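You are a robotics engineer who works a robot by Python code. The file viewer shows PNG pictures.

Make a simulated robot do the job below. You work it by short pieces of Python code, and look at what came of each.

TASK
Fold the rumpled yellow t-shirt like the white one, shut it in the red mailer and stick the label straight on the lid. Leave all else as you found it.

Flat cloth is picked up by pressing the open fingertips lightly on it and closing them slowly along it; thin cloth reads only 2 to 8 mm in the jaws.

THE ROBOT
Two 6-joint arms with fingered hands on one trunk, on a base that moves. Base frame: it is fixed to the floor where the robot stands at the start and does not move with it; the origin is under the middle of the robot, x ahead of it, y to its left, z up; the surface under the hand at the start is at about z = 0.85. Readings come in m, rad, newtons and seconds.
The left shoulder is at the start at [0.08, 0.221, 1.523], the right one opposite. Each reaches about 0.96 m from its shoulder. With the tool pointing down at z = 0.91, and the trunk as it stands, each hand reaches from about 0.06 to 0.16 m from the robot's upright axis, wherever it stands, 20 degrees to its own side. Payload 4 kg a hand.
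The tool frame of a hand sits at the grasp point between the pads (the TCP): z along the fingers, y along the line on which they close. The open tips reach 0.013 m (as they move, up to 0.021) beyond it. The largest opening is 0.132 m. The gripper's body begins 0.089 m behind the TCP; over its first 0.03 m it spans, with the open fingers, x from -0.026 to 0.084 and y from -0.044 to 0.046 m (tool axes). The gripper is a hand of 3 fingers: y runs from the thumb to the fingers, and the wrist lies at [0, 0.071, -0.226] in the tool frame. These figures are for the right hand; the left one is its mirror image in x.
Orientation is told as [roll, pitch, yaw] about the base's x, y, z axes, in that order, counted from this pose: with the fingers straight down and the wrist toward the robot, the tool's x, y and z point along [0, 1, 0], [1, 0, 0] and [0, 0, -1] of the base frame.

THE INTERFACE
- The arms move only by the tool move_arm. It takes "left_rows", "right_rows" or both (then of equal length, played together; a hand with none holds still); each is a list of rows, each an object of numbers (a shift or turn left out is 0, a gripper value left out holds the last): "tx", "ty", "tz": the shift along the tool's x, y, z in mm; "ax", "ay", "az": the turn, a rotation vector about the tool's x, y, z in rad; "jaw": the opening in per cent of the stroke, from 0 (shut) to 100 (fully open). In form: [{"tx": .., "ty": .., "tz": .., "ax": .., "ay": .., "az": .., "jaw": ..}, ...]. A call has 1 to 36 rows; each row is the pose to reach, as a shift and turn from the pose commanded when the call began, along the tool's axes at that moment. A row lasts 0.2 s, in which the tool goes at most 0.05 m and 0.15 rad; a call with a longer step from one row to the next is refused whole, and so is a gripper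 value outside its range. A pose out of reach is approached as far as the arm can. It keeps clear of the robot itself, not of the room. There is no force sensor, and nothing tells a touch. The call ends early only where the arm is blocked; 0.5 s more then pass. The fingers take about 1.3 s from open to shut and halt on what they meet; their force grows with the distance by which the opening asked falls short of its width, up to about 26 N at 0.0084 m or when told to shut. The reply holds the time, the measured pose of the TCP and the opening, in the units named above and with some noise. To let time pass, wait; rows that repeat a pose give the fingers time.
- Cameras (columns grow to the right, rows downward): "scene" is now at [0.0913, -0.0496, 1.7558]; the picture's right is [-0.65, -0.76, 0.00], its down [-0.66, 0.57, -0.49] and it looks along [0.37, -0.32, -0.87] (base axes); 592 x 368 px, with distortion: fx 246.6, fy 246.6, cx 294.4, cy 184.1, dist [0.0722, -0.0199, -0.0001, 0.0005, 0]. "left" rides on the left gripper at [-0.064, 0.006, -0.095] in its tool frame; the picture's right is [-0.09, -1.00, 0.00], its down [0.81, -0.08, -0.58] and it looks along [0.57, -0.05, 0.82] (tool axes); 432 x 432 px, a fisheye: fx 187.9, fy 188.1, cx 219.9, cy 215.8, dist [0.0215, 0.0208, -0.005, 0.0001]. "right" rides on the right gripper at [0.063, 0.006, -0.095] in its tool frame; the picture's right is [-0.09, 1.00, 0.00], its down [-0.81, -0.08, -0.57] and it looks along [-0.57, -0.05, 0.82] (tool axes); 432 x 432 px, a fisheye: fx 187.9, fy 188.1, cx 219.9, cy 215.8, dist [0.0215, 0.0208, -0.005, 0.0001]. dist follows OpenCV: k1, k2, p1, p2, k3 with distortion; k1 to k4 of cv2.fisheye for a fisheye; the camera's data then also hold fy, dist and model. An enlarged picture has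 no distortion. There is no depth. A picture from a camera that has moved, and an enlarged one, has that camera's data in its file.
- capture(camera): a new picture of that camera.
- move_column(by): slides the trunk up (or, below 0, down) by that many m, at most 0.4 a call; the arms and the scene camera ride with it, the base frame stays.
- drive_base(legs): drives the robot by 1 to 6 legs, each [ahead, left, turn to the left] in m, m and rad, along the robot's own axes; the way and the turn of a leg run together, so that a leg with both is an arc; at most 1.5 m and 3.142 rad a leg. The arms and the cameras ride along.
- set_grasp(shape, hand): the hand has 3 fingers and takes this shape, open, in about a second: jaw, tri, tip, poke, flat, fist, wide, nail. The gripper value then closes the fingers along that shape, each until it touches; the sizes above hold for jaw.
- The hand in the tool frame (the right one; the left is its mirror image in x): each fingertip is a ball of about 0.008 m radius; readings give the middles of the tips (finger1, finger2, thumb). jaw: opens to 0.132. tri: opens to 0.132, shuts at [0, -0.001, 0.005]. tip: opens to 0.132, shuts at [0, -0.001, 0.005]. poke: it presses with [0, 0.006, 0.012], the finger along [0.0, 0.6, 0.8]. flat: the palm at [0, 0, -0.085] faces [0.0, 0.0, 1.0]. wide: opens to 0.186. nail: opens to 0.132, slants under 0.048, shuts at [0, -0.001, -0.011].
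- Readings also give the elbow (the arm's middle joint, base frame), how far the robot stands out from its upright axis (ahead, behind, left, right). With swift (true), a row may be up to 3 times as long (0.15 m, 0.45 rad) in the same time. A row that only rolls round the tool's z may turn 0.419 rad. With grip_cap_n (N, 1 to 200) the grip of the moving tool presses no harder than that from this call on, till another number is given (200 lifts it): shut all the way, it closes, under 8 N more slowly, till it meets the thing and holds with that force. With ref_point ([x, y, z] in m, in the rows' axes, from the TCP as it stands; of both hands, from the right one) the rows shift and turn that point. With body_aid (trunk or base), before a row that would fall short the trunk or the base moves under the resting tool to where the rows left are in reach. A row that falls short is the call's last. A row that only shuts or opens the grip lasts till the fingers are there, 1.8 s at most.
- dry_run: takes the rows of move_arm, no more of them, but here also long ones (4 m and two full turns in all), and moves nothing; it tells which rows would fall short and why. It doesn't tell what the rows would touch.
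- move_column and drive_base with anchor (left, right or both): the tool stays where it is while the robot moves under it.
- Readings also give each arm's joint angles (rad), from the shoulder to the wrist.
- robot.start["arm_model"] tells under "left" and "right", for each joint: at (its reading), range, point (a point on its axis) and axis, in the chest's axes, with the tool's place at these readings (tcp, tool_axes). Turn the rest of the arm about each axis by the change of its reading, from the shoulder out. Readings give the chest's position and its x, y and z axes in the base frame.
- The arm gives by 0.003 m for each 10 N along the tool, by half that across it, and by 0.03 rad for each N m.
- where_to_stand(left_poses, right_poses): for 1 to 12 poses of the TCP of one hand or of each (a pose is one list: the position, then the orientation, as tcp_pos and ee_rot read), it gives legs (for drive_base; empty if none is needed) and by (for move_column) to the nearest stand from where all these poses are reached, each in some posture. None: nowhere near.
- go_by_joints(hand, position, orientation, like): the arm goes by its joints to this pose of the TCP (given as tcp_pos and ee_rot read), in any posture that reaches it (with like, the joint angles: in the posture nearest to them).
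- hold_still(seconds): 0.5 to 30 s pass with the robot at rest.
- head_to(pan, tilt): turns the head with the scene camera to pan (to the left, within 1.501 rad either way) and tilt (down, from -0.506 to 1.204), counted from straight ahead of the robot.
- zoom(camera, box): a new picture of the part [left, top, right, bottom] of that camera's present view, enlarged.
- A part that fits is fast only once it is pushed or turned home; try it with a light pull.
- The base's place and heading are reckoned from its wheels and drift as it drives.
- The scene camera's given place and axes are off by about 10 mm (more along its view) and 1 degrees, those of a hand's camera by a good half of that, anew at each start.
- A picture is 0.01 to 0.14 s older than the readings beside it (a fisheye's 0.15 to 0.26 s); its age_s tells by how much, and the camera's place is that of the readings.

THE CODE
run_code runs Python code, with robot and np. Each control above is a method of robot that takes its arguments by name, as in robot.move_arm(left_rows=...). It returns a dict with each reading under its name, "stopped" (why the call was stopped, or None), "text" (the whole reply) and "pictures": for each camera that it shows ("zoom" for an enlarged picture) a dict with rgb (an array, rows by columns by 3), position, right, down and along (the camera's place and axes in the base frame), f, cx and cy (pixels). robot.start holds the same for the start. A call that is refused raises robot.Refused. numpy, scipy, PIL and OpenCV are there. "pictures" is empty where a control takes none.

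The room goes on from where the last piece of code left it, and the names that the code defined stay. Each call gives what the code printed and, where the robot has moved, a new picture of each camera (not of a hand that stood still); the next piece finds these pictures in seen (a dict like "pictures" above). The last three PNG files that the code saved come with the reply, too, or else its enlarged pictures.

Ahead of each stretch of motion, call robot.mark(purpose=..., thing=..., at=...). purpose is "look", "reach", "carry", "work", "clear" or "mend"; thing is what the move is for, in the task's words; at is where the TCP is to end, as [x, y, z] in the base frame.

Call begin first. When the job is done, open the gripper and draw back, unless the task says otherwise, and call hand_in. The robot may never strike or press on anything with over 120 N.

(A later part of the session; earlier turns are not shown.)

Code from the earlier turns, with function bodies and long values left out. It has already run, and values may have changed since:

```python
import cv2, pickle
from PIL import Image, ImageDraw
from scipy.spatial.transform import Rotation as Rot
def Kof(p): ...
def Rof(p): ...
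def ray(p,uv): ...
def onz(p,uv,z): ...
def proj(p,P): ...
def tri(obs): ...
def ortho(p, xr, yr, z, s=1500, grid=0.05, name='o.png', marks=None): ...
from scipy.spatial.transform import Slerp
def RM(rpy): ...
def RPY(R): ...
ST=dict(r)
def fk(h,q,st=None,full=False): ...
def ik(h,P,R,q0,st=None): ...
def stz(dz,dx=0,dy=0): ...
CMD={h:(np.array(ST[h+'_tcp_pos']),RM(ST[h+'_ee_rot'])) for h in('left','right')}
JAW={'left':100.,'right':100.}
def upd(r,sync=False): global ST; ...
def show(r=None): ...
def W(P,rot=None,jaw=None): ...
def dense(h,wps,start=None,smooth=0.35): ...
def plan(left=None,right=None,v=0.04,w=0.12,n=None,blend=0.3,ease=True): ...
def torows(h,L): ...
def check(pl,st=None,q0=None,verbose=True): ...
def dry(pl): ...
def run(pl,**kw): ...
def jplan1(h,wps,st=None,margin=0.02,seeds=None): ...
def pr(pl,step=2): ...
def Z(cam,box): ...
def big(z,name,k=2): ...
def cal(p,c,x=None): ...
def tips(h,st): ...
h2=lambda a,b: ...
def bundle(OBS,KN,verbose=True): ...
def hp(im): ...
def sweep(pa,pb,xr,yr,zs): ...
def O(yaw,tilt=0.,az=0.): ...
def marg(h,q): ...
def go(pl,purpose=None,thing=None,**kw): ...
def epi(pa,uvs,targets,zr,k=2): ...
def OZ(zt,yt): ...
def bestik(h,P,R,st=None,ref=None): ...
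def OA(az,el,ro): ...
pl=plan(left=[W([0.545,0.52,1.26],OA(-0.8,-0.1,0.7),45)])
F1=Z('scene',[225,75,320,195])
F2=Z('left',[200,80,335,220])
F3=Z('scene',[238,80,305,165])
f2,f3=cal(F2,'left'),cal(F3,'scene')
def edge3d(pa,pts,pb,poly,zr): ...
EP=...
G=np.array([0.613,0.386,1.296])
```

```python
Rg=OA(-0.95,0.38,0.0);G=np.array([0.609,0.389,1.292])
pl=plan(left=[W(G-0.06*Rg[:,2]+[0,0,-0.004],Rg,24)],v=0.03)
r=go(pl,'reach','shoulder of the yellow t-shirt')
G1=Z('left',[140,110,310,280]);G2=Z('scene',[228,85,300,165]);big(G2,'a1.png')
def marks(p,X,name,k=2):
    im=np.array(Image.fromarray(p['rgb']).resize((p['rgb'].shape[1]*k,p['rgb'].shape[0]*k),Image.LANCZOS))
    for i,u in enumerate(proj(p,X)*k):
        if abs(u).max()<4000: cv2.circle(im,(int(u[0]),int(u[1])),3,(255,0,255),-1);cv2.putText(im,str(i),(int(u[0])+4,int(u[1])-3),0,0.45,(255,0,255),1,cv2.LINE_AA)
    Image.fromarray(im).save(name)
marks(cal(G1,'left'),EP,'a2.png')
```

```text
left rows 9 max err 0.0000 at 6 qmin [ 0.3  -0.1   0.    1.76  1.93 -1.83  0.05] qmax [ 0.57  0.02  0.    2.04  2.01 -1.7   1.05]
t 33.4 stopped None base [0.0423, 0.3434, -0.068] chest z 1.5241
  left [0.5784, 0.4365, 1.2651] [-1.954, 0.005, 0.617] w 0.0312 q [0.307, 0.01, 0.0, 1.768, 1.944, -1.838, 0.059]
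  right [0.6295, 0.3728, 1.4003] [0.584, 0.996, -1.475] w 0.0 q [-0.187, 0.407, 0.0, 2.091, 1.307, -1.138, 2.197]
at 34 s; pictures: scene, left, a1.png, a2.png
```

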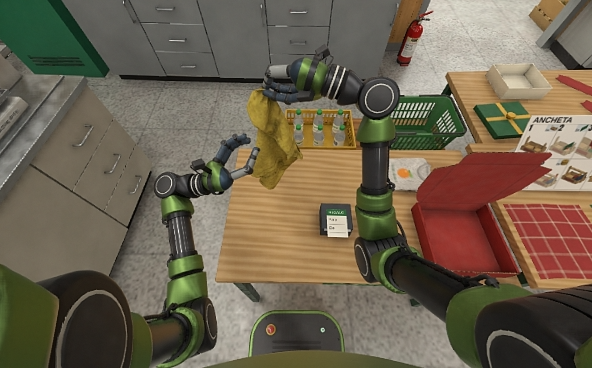

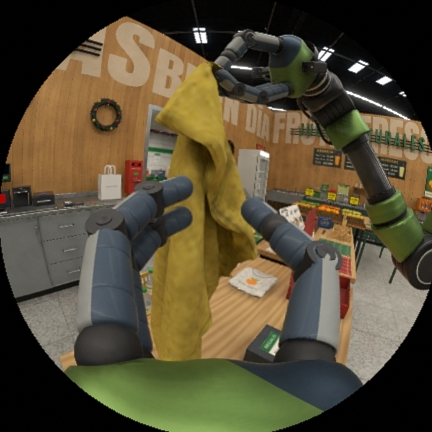

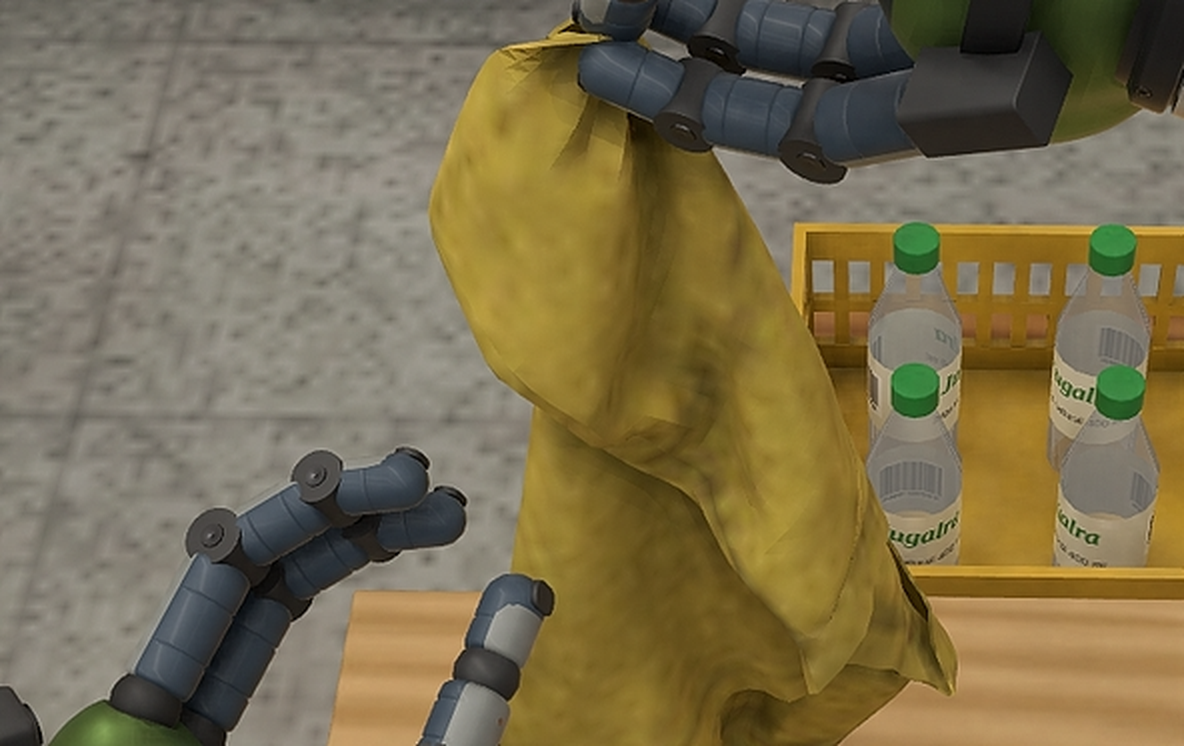

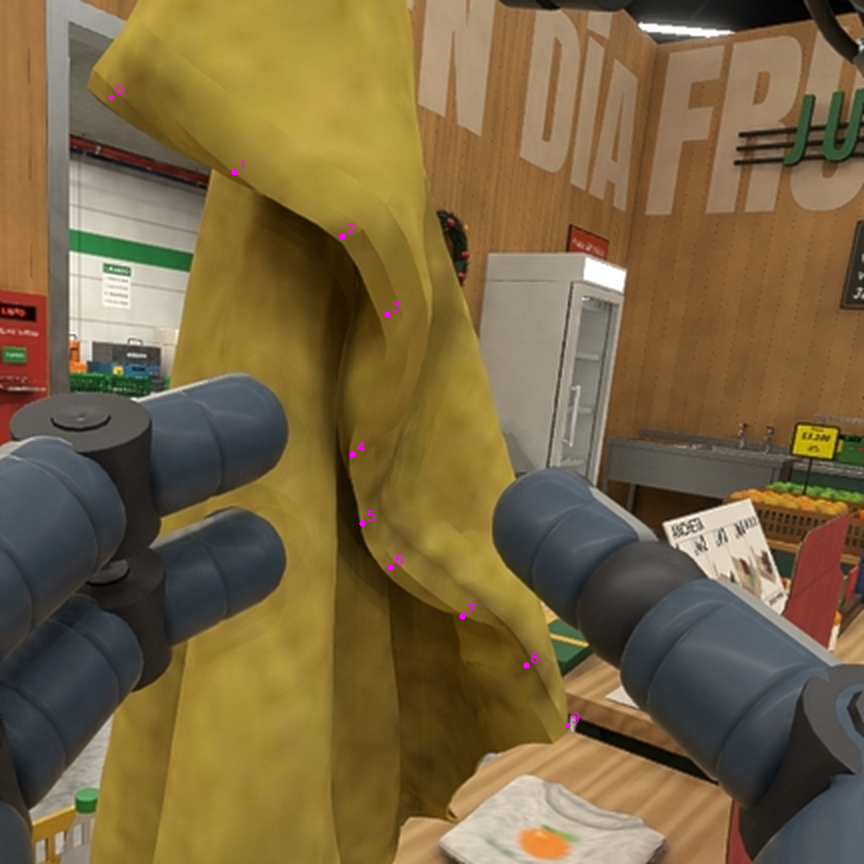

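```python
def samp(p,X):
    uv=proj(p,X).astype(np.float32);g=p['rgb'].astype(np.float32)[...,:2].mean(2)
    return cv2.remap(g,uv[:,0].reshape(1,-1),uv[:,1].reshape(1,-1),cv2.INTER_LINEAR).ravel()
def depth(pa,uv,pb,dr,half=0.012,n=21):
    d=ray(pa,[uv])[0];best=[]
    g=np.linspace(-half,half,n);U,V=np.meshgrid(g,g);A=np.c_[np.ones(n*n),U.ravel(),V.ravel(),U.ravel()**2,V.ravel()**2,(U*V).ravel()];Pm=np.eye(n*n)-A@np.linalg.pinv(A)
    for t in dr:
        X=pa['position']+d*t;nn=-(d+(X-pb['position'])/np.linalg.norm(X-pb['position']));nn/=np.linalg.norm(nn)
        a=np.cross(nn,[0,0,1.]);a/=np.linalg.norm(a);b=np.cross(nn,a);Xs=X+U.reshape(-1,1)*a+V.reshape(-1,1)*b
        s1,s2=Pm@samp(pa,Xs),Pm@samp(pb,Xs);best.append((s1@s2/np.linalg.norm(s1)/np.linalg.norm(s2),X))
    best.sort(key=lambda x:-x[0]);return best[0]
g1=cal(G1,'left')
for uv in[(280,290),(300,350),(305,480),(280,620),(260,750),(300,100),(370,200)]:
    c,X=depth(g1,h2(*uv),f2,np.arange(0.1,0.3,0.002));print(uv,round(c,2),X,'tool',Rg.T@(X-G))
print('crest');cr=edge3d(g1,[h2(338,300),h2(337,400),h2(336,500),h2(334,700)],f2,[h2(*x) for x in[(395,455),(300,545),(228,618),(130,725),(0,850)]],np.arange(1.1,1.32,0.001))
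print((cr-G)@Rg);print((EP-G)@Rg)
```

```text
(280, 290) 0.83 [0.6293 0.4071 1.3013] tool [-0.0098  0.027   0.0007]
(300, 350) 0.84 [0.6272 0.4022 1.2899] tool [ 0.0019  0.0225 -0.0008]
(305, 480) 0.63 [0.625  0.4003 1.2626] tool [ 0.0273  0.0196 -0.0108]
(280, 620) 0.32 [0.6206 0.4109 1.2341] tool [ 0.0497  0.0222 -0.0318]
(260, 750) 0.47 [0.6168 0.4192 1.2085] tool [ 0.0701  0.0239 -0.0496]
(300, 100) 0.85 [0.6153 0.4206 1.3313] tool [-0.0447  0.0234 -0.0059]
(370, 200) 0.61 [0.6021 0.416  1.3159] tool [-0.0318  0.0101 -0.0153]
crest
(169.0, 150.0) [0.624  0.3947 1.301 ] 1.9
(168.5, 200.0) [0.625  0.3911 1.28  ] 2.9
(168.0, 250.0) [0.6187 0.397  1.259 ] 1.1
(167.0, 350.0) [0.6073 0.4076 1.219 ] 0.5
[[-0.0069  0.0155  0.0071]
 [ 0.014   0.0142  0.0026]
 [ 0.0303  0.0126 -0.013 ]
 [ 0.0618  0.0094 -0.042 ]]
[[-0.0406  0.0582  0.0036]
 [-0.0326  0.0343 -0.009 ]
 [-0.0252  0.0146 -0.0147]
 [-0.0115  0.0051 -0.0127]
 [ 0.0217  0.0097 -0.0076]
 [ 0.0438  0.0062 -0.001 ]
 [ 0.0596 -0.0022  0.0036]
 [ 0.0691 -0.0219 -0.0022]
 [ 0.084  -0.0415 -0.0028]
 [ 0.0966 -0.0542 -0.0115]]
at 34 s; pictures: none, as the robot has not moved
```

```python
def seq(*parts):
    """each part: dict of plan() arguments; planned one after the other, joined into one call"""
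    C0,J0=dict(CMD),dict(JAW);hs=set(h for p in parts for h in('left','right') if p.get(h));out={h:[] for h in hs}
    for p in parts:
        pl=plan(**p);n=len(next(iter(pl.values())))
        for h in hs:
            L=pl.get(h) or [(CMD[h][0],CMD[h][1],JAW[h])]*n
            out[h]+=L;CMD[h]=L[-1][:2];JAW[h]=L[-1][2]
    CMD.update(C0);JAW.update(J0);return out
pl=seq(dict(left=[W(G+Rg@[-0.001,0.004,-0.004],Rg,21)],v=0.02),dict(left=[W(G+Rg@[-0.001,0.000,-0.002],Rg,0)],n=4,ease=False))
r=go(pl,'reach','shoulder of the yellow t-shirt')
G1=Z('left',[150,120,300,270]);G2=Z('scene',[228,85,300,165]);big(G2,'a1.png');big(G1,'a2.png')
```

```text
left rows 9 max err 0.0000 at 1 qmin [ 0.18  0.02  0.    1.74  1.91 -1.82  0.05] qmax [ 0.29  0.09  0.    1.76  1.93 -1.7   0.07]
t 36.0 stopped None base [0.0423, 0.3434, -0.068] chest z 1.5241
  left [0.609, 0.3923, 1.292] [-1.952, 0.005, 0.617] w 0.0112 q [0.187, 0.08, 0.0, 1.763, 1.918, -1.705, 0.08]
  right [0.6297, 0.3727, 1.4002] [0.584, 0.996, -1.475] w 0.0 q [-0.187, 0.407, 0.0, 2.091, 1.307, -1.138, 2.197]
at 37 s; pictures: scene, left, a1.png, a2.png
```

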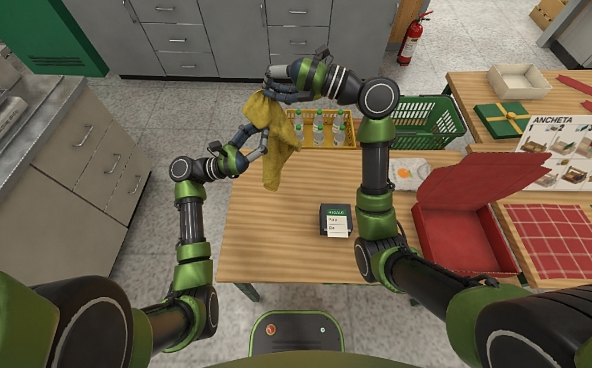

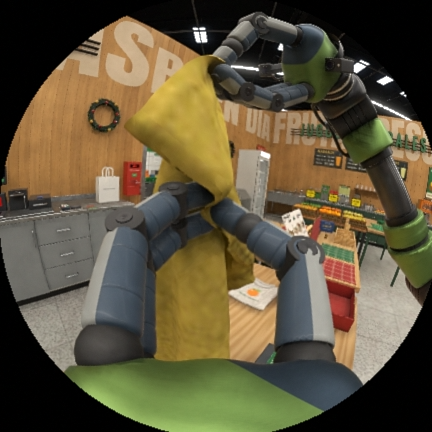

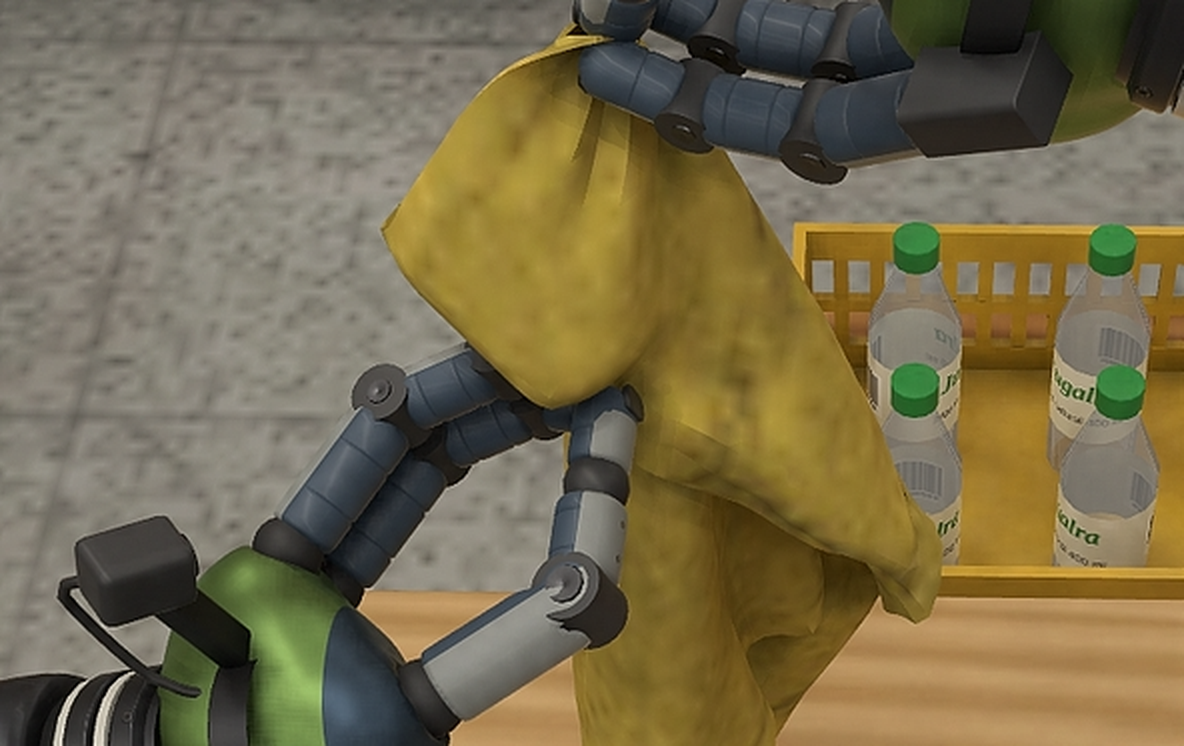

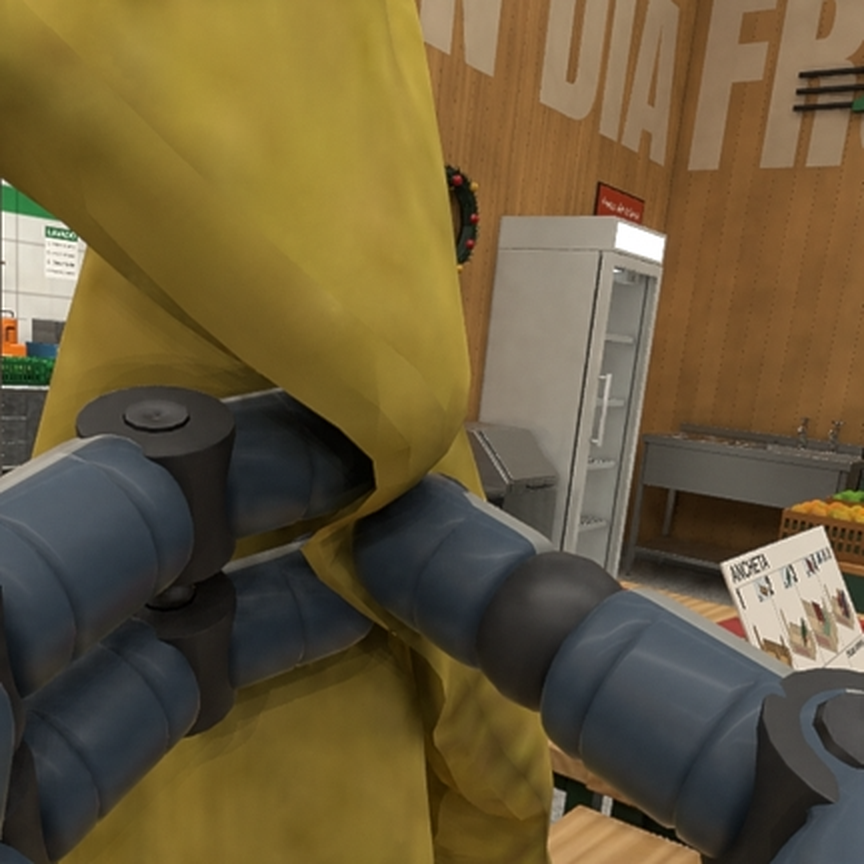

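```python
for az,el,ro in((-0.6,-0.6,1.6),(-0.6,-0.6,2.0),(-0.6,-0.8,1.8),(-0.4,-0.7,2.0),(-0.8,-0.7,2.0),(-0.8,-0.5,2.0)):
    R=OA(az,el,ro);q=ST['left_joint angles']
    for Rr in Slerp([0,1],Rot.from_matrix([Rg,R]))(np.linspace(0,1,5)).as_matrix(): q,e=ik('left',np.array([0.64,0.43,1.36]),Rr,q)
    print(az,el,ro,q.round(2),round(e,4),R[:,2],R[:,1])
for az,el,ro in((0.9,-0.2,2.3),(0.9,-0.2,1.6),(0.9,-0.2,2.8)):
    R=OA(az,el,ro);q,e=ik('right',np.array([0.53,0.23,1.15]),R,ST['right_joint angles']);print(az,el,ro,q.round(2),round(e,4),R[:,2],R[:,1])
print(CMD['right'][1])
c=robot.capture(camera='left');print(c.get('left_grip_width'),c['text'][:300])
```

```text
-0.6 -0.6 1.6 [ 0.06  0.17  0.    2.4   0.69 -1.01  2.82] 0.0 [ 0.6812 -0.466  -0.5646] [-0.4823  0.2946 -0.825 ]
-0.6 -0.6 2.0 [ 0.08  0.08  0.    2.39  0.66 -0.83  3.  ] 0.042 [ 0.6812 -0.466  -0.5646] [-0.6587 -0.0536 -0.7505]
-0.6 -0.8 1.8 [ 0.03  0.27  0.    2.4   0.5  -1.22  3.  ] 0.0236 [ 0.575  -0.3934 -0.7174] [-0.7049  0.2069 -0.6785]
-0.4 -0.7 2.0 [ 0.04  0.07  0.    2.42  0.5  -0.82  3.  ] 0.0761 [ 0.7045 -0.2978 -0.6442] [-0.7016 -0.1552 -0.6955]
-0.8 -0.7 2.0 [ 0.13  0.22  0.    2.34  0.76 -1.1   3.  ] 0.0285 [ 0.5329 -0.5487 -0.6442] [-0.7066  0.1303 -0.6955]
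-0.8 -0.5 2.0 [ 0.14  0.13  0.    2.34  0.84 -0.88  3.  ] 0.0111 [ 0.6114 -0.6295 -0.4794] [-0.6022  0.0228 -0.798 ]
0.9 -0.2 2.3 [ 0.23 -0.13  0.    1.79  1.9  -1.63  0.94] 0.0 [ 0.6092  0.7677 -0.1987] [ 0.4298 -0.5302 -0.7308]
0.9 -0.2 1.6 [ 0.19 -0.24  0.    1.85  2.09 -1.21  1.38] 0.0 [ 0.6092  0.7677 -0.1987] [-0.1006 -0.1737 -0.9796]
0.9 -0.2 2.8 [ 0.23 -0.07  0.    1.82  1.68 -1.84  0.59] 0.0 [ 0.6092  0.7677 -0.1987] [ 0.6967 -0.6378 -0.3283]
[[ 0.875   0.051   0.4815]
 [-0.3812 -0.5406  0.7499]
 [ 0.2985 -0.8397 -0.4536]]
None taken
at 40 s; pictures: none, as the robot has not moved
```

```python
Pr,Rr=CMD['right']
RL=OA(-0.55,-0.55,1.55)
pl=seq(dict(right=[W(Pr-0.008*Rr[:,2],None,28)],n=3,ease=False),
       dict(right=[W(Pr-0.09*Rr[:,2]+[0,0,-0.02],None,35),W([0.53,0.22,1.17],OA(0.85,-0.25,1.9),35)],left=[W([0.615,0.40,1.30],OA(-0.9,0.2,0.3)),W([0.65,0.42,1.36],RL)]))
r=go(pl,'work','hang the yellow t-shirt from its shoulder')
H1=Z('scene',[205,85,325,205]);big(H1,'a1.png');H2_=robot.capture(camera='right')['pictures']['right'];big(H2_,'a2.png')
```

```text
left rows 21 max err 0.0000 at 10 qmin [ 0.01 -0.04  0.    1.75  0.65 -1.7   0.07] qmax [ 0.19  0.15  0.    2.38  1.96 -0.76  2.76]
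right rows 21 max err 0.0000 at 9 qmin [-0.17 -0.21  0.    1.93  1.33 -1.34  1.28] qmax [ 0.23  0.41  0.    2.24  1.96 -1.15  2.24]
t 45.6 stopped None base [0.0423, 0.3434, -0.068] chest z 1.5222
  left [0.6521, 0.421, 1.3592] [-0.036, 1.023, 2.556] w 0.0083 q [0.023, 0.147, 0.0, 2.393, 0.661, -0.911, 2.763]
  right [0.5301, 0.2225, 1.17] [0.913, 1.16, -1.337] w 0.0451 q [0.222, -0.222, 0.0, 1.939, 1.963, -1.333, 1.274]
at 47 s; pictures: scene, right, left, a1.png, a2.png
```

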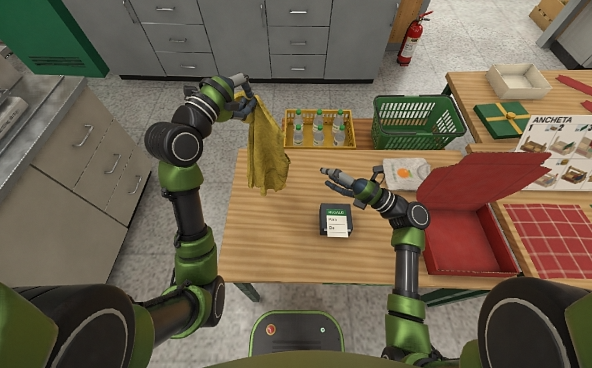

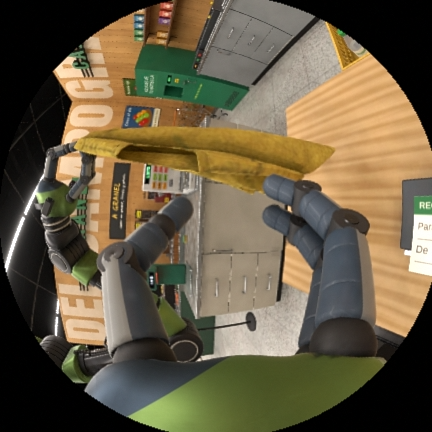

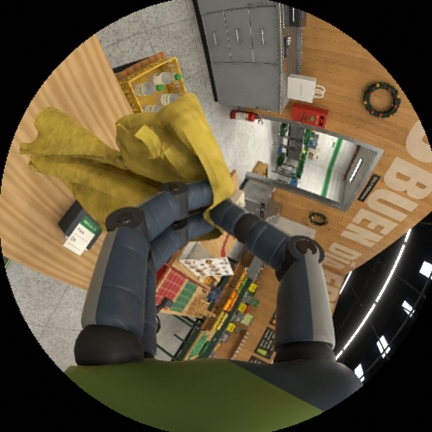

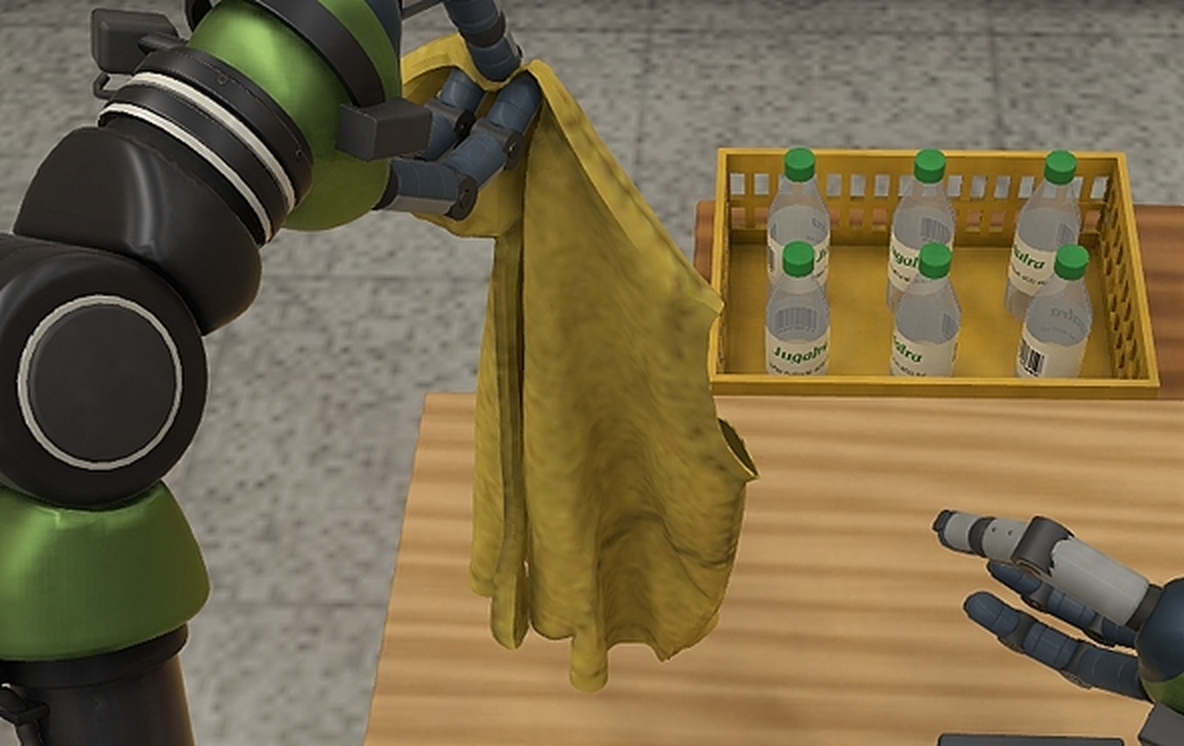

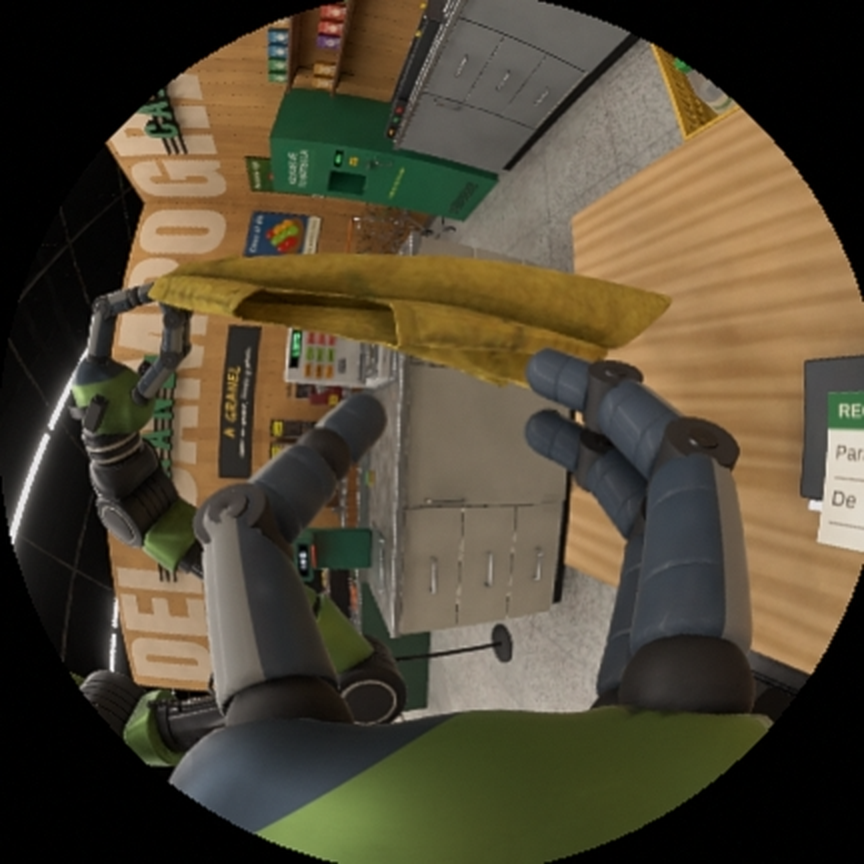

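```python
J1=Z('right',[180,125,330,235]);J2=Z('scene',[245,135,305,200]);big(J1,'a1.png');big(J2,'a2.png')
j1,j2,hh=cal(J1,'right'),cal(J2,'scene'),cal(H1,'scene')
epi(hh,[h2(757,475),h2(742,520),h2(728,575),h2(718,620),h2(665,658)],[(j1,'a3.png')],np.arange(0.95,1.3,0.01))
print(tri([(hh,h2(720,305)),(cal(H2_,'right'),h2(243,298))]))
```

```text
(array([0.6119, 0.3356, 1.2664]), [0.0010478192544514724, 0.0010478192544513085])
at 47 s; pictures: a1.png, a2.png, a3.png
```

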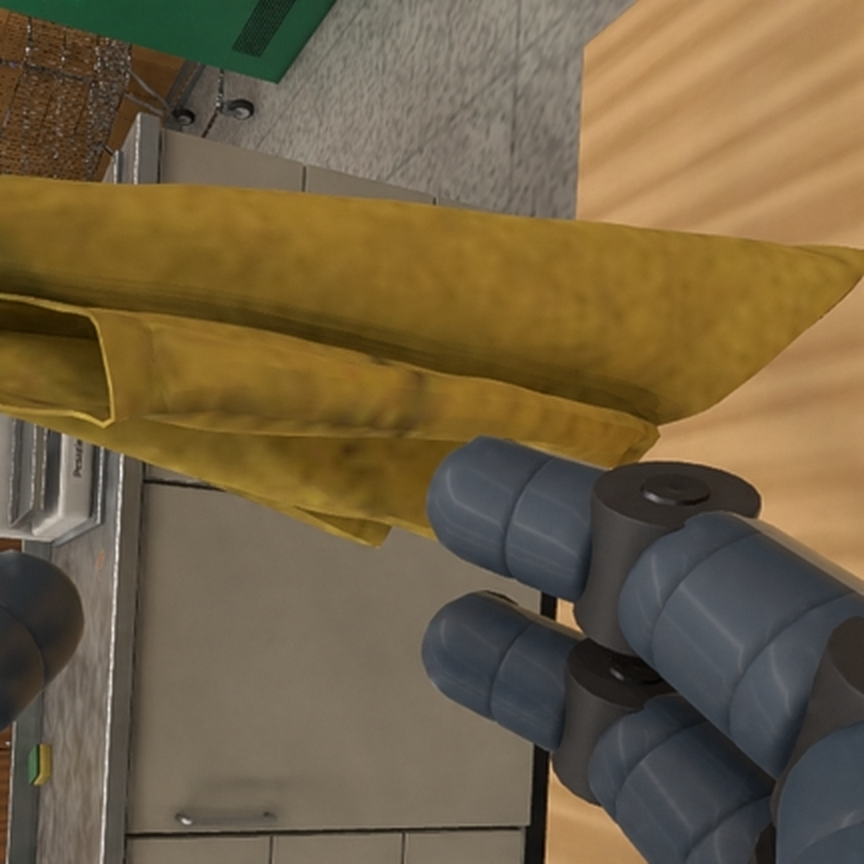

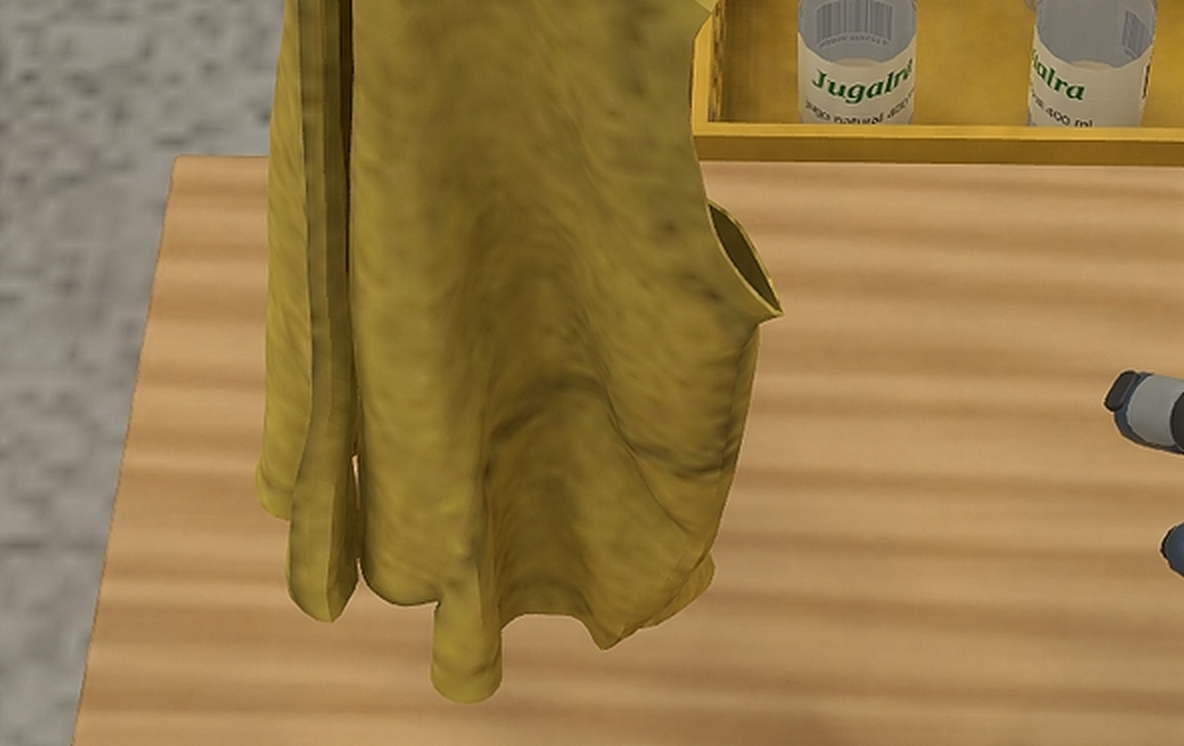

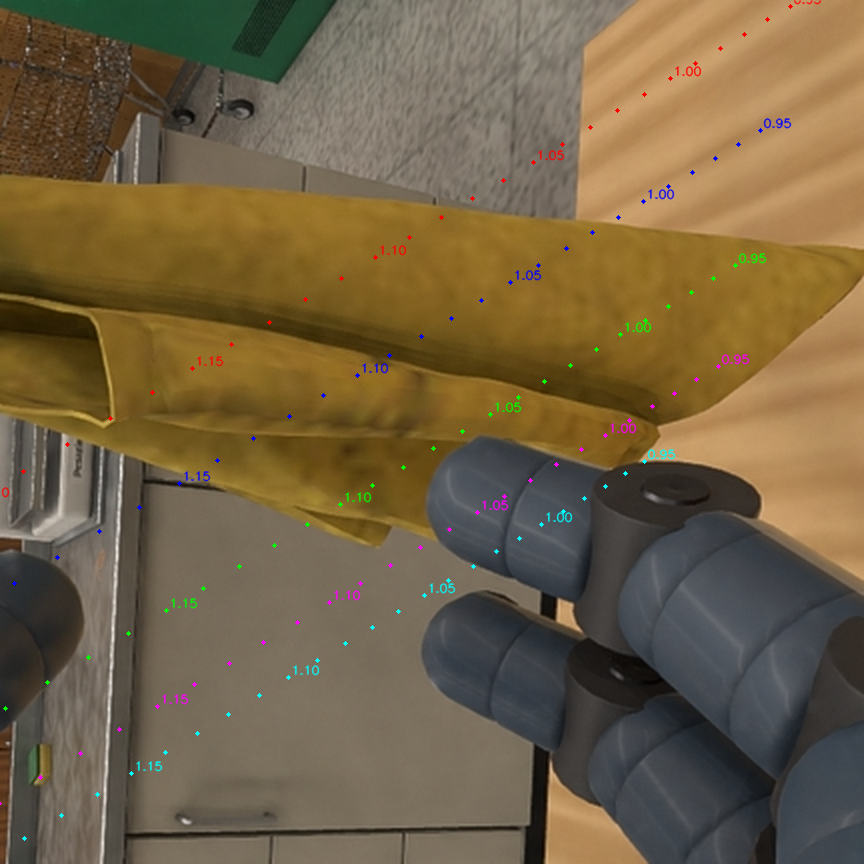

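```python
ER=edge3d(j2,[h2(*x) for x in[(780,315),(758,350),(748,410),(735,470),(722,520),(712,555),(713,580)]],j1,[h2(*x) for x in[(108,420),(160,392),(280,400),(415,405),(520,415),(610,425),(658,433)]],np.arange(0.95,1.25,0.001))
for uv in[(480,290),(560,320),(400,260),(350,480),(520,410)]:
    c,X=depth(j1,h2(*uv),j2,np.arange(0.15,0.4,0.002));print(uv,round(c,2),X)
print('sleeve low corner',edge3d(j2,[h2(605,648)],cal(H2_,'right'),[h2(560,350),h2(605,355)],np.arange(0.9,1.1,0.001)))
for az in(1.0,1.3):
  for el in(-0.3,0,0.3):
    for ro in(0.3,0.6,0.9):
        R=OA(az,el,ro);q=ST['right_joint angles']
        for Rr in Slerp([0,1],Rot.from_matrix([CMD['right'][1],R]))(np.linspace(0,1,4)).as_matrix(): q,e=ik('right',np.array([0.62,0.335,1.05]),Rr,q)
        print(az,el,ro,q.round(2),round(e,4),R[:,1])
```

```text
(390.0, 157.5) [0.5989 0.3235 1.155 ] 0.5
(379.0, 175.0) [0.6025 0.3298 1.135 ] 0.5
(374.0, 205.0) [0.6071 0.3334 1.1   ] 0.8
(367.5, 235.0) [0.6123 0.3382 1.062 ] 0.7
(361.0, 260.0) [0.6162 0.3431 1.029 ] 0.5
(356.0, 277.5) [0.6188 0.3471 1.005 ] 0.5
(356.5, 290.0) [0.6187 0.3474 0.99  ] 0.4
(480, 290) 0.37 [0.689  0.4043 1.0079]
(560, 320) 0.26 [0.6448 0.3365 1.0273]
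(400, 260) 0.5 [0.6596 0.3472 1.0773]
(350, 480) 0.33 [0.5964 0.3685 1.0823]
(520, 410) 0.42 [0.569  0.2318 1.1237]
(302.5, 324.0) [0.6242 0.3854 0.942 ] 2.9
sleeve low corner [[0.6242 0.3854 0.942 ]]
1.0 -0.3 0.3 [-0.27 -0.08  0.    1.62  1.48 -0.14  2.81] 0.0 [-0.8511  0.4427 -0.2823]
1.0 -0.3 0.6 [-0.24 -0.07  0.    1.55  2.23 -0.34  1.84] 0.0 [-0.7847  0.3055 -0.5394]
1.0 -0.3 0.9 [-0.2  -0.04  0.    1.48  2.3  -0.59  1.53] 0.0 [-0.6481  0.1411 -0.7483]
1.0 0 0.3 [-0.26 -0.05  0.    1.38  2.83 -0.45  1.64] 0.0 [-0.8039  0.5162 -0.2955]
1.0 0 0.6 [-0.24 -0.01  0.    1.28  2.82 -0.71  1.42] 0.0 [-0.6945  0.4459 -0.5646]
1.0 0 0.9 [-0.22  0.04  0.    1.17  2.75 -0.96  1.24] 0.0 [-0.5231  0.3359 -0.7833]
1.0 0.3 0.3 [-0.22  0.08  0.    1.06  2.86 -0.85  1.77] 0.0222 [-0.7567  0.5897 -0.2823]
1.0 0.3 0.6 [-0.2   0.15  0.    0.92  2.86 -1.12  1.51] 0.025 [-0.6043  0.5863 -0.5394]
1.0 0.3 0.9 [-0.21  0.25  0.    0.71  2.86 -1.42  1.23] 0.0192 [-0.398   0.5306 -0.7483]
1.3 -0.3 0.3 [-0.13  0.04  0.    1.49  1.56 -0.58  2.71] 0.0 [-0.9439  0.1714 -0.2823]
1.3 -0.3 0.6 [-0.11  0.07  0.    1.4   1.87 -0.73  2.2 ] 0.0 [-0.8399  0.06   -0.5394]
1.3 -0.3 0.9 [-0.09  0.11  0.    1.3   2.02 -0.95  1.83] 0.0 [-0.6609 -0.0568 -0.7483]
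1.3 0 0.3 [-0.12  0.09  0.    1.23  2.21 -0.73  2.26] 0.0 [-0.9205  0.2556 -0.2955]
1.3 0 0.6 [-0.11  0.14  0.    1.1   2.37 -0.95  1.87] 0.0 [-0.7953  0.2208 -0.5646]
1.3 0 0.9 [-0.1   0.21  0.    0.96  2.42 -1.2   1.58] 0.0 [-0.599   0.1663 -0.7833]
1.3 0.3 0.3 [-0.16  0.22  0.    0.84  2.64 -1.04  2.02] 0.0 [-0.8972  0.3397 -0.2823]
1.3 0.3 0.6 [-0.16  0.33  0.    0.6   2.72 -1.33  1.7 ] 0.0 [-0.7506  0.3816 -0.5394]
1.3 0.3 0.9 [-0.16  0.52  0.    0.21  2.72 -1.7   1.39] 0.0045 [-0.537   0.3893 -0.7483]
at 47 s; pictures: none, as the robot has not moved
```

```python
Rg=OA(1.33,-0.2,0.42);G=np.array([0.617,0.353,1.035])
pl=plan(right=[W(G-0.055*Rg[:,2],Rg,27)],v=0.035)
r=go(pl,'reach','other shoulder of the yellow t-shirt')
G1=Z('right',[140,110,310,280]);G2=Z('scene',[245,135,325,205]);big(G2,'a1.png');marks(cal(G1,'right'),np.r_[ER,[G]],'a2.png')
```

```text
right rows 14 max err 0.0000 at 8 qmin [-0.02 -0.21  0.    1.39  1.87 -1.32  1.3 ] qmax [ 0.22  0.04  0.    1.92  1.96 -0.79  2.38]
t 50.6 stopped None base [0.0423, 0.3434, -0.068] chest z 1.5218
  left [0.652, 0.4212, 1.3591] [-0.036, 1.023, 2.556] w 0.0083 q [0.023, 0.145, 0.0, 2.395, 0.661, -0.911, 2.763]
  right [0.6058, 0.3031, 1.0471] [-1.352, 0.413, 2.991] w 0.0358 q [-0.019, 0.024, 0.0, 1.408, 1.862, -0.789, 2.382]
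at 51 s; pictures: scene, right, a1.png, a2.png
```

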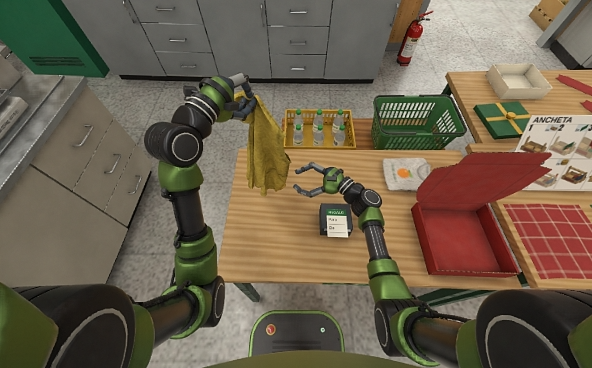

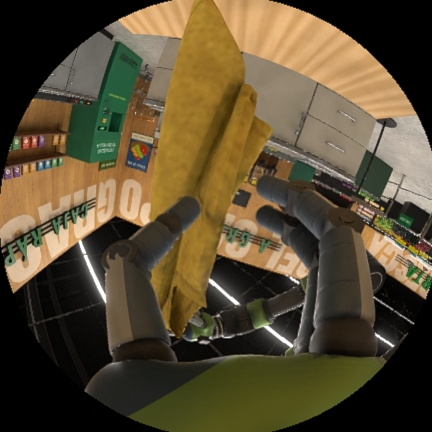

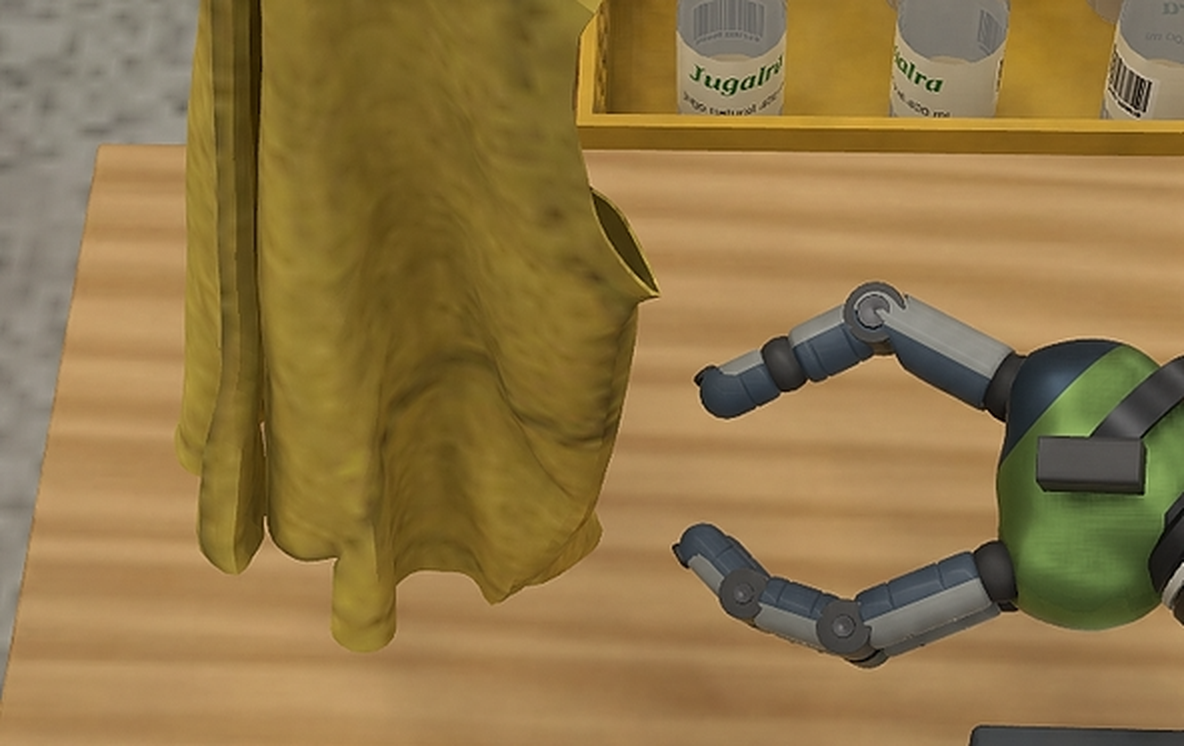

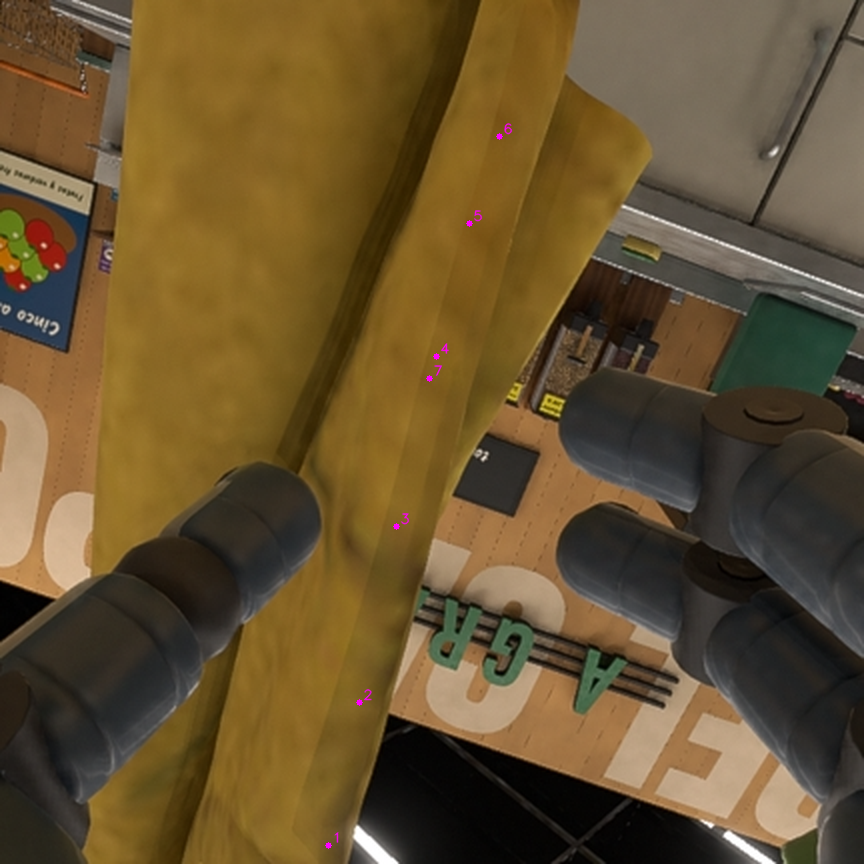

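```python
pl=seq(dict(right=[W(G+Rg@[0,0.001,0.0],Rg,24)],v=0.02),dict(right=[W(G+Rg@[0,0.001,0.001],Rg,0)],n=4,ease=False))
r=go(pl,'reach','other shoulder of the yellow t-shirt')
G1=Z('right',[150,120,300,270]);G2=Z('scene',[245,135,325,205]);big(G2,'a1.png');big(G1,'a2.png')
```

```text
right rows 9 max err 0.0000 at 4 qmin [-0.15  0.03  0.    1.31  1.87 -0.79  2.25] qmax [-0.02  0.08  0.    1.39  1.98 -0.68  2.37]
t 53.5 stopped None base [0.0423, 0.3434, -0.068] chest z 1.5218
  left [0.6509, 0.4225, 1.3596] [-0.032, 1.023, 2.554] w 0.0083 q [0.024, 0.145, 0.0, 2.395, 0.661, -0.911, 2.763]
  right [0.6148, 0.3556, 1.0357] [-1.348, 0.412, 2.99] w 0.0117 q [-0.159, 0.066, 0.0, 1.323, 1.984, -0.674, 2.248]
at 54 s; pictures: scene, right, a1.png, a2.png
```

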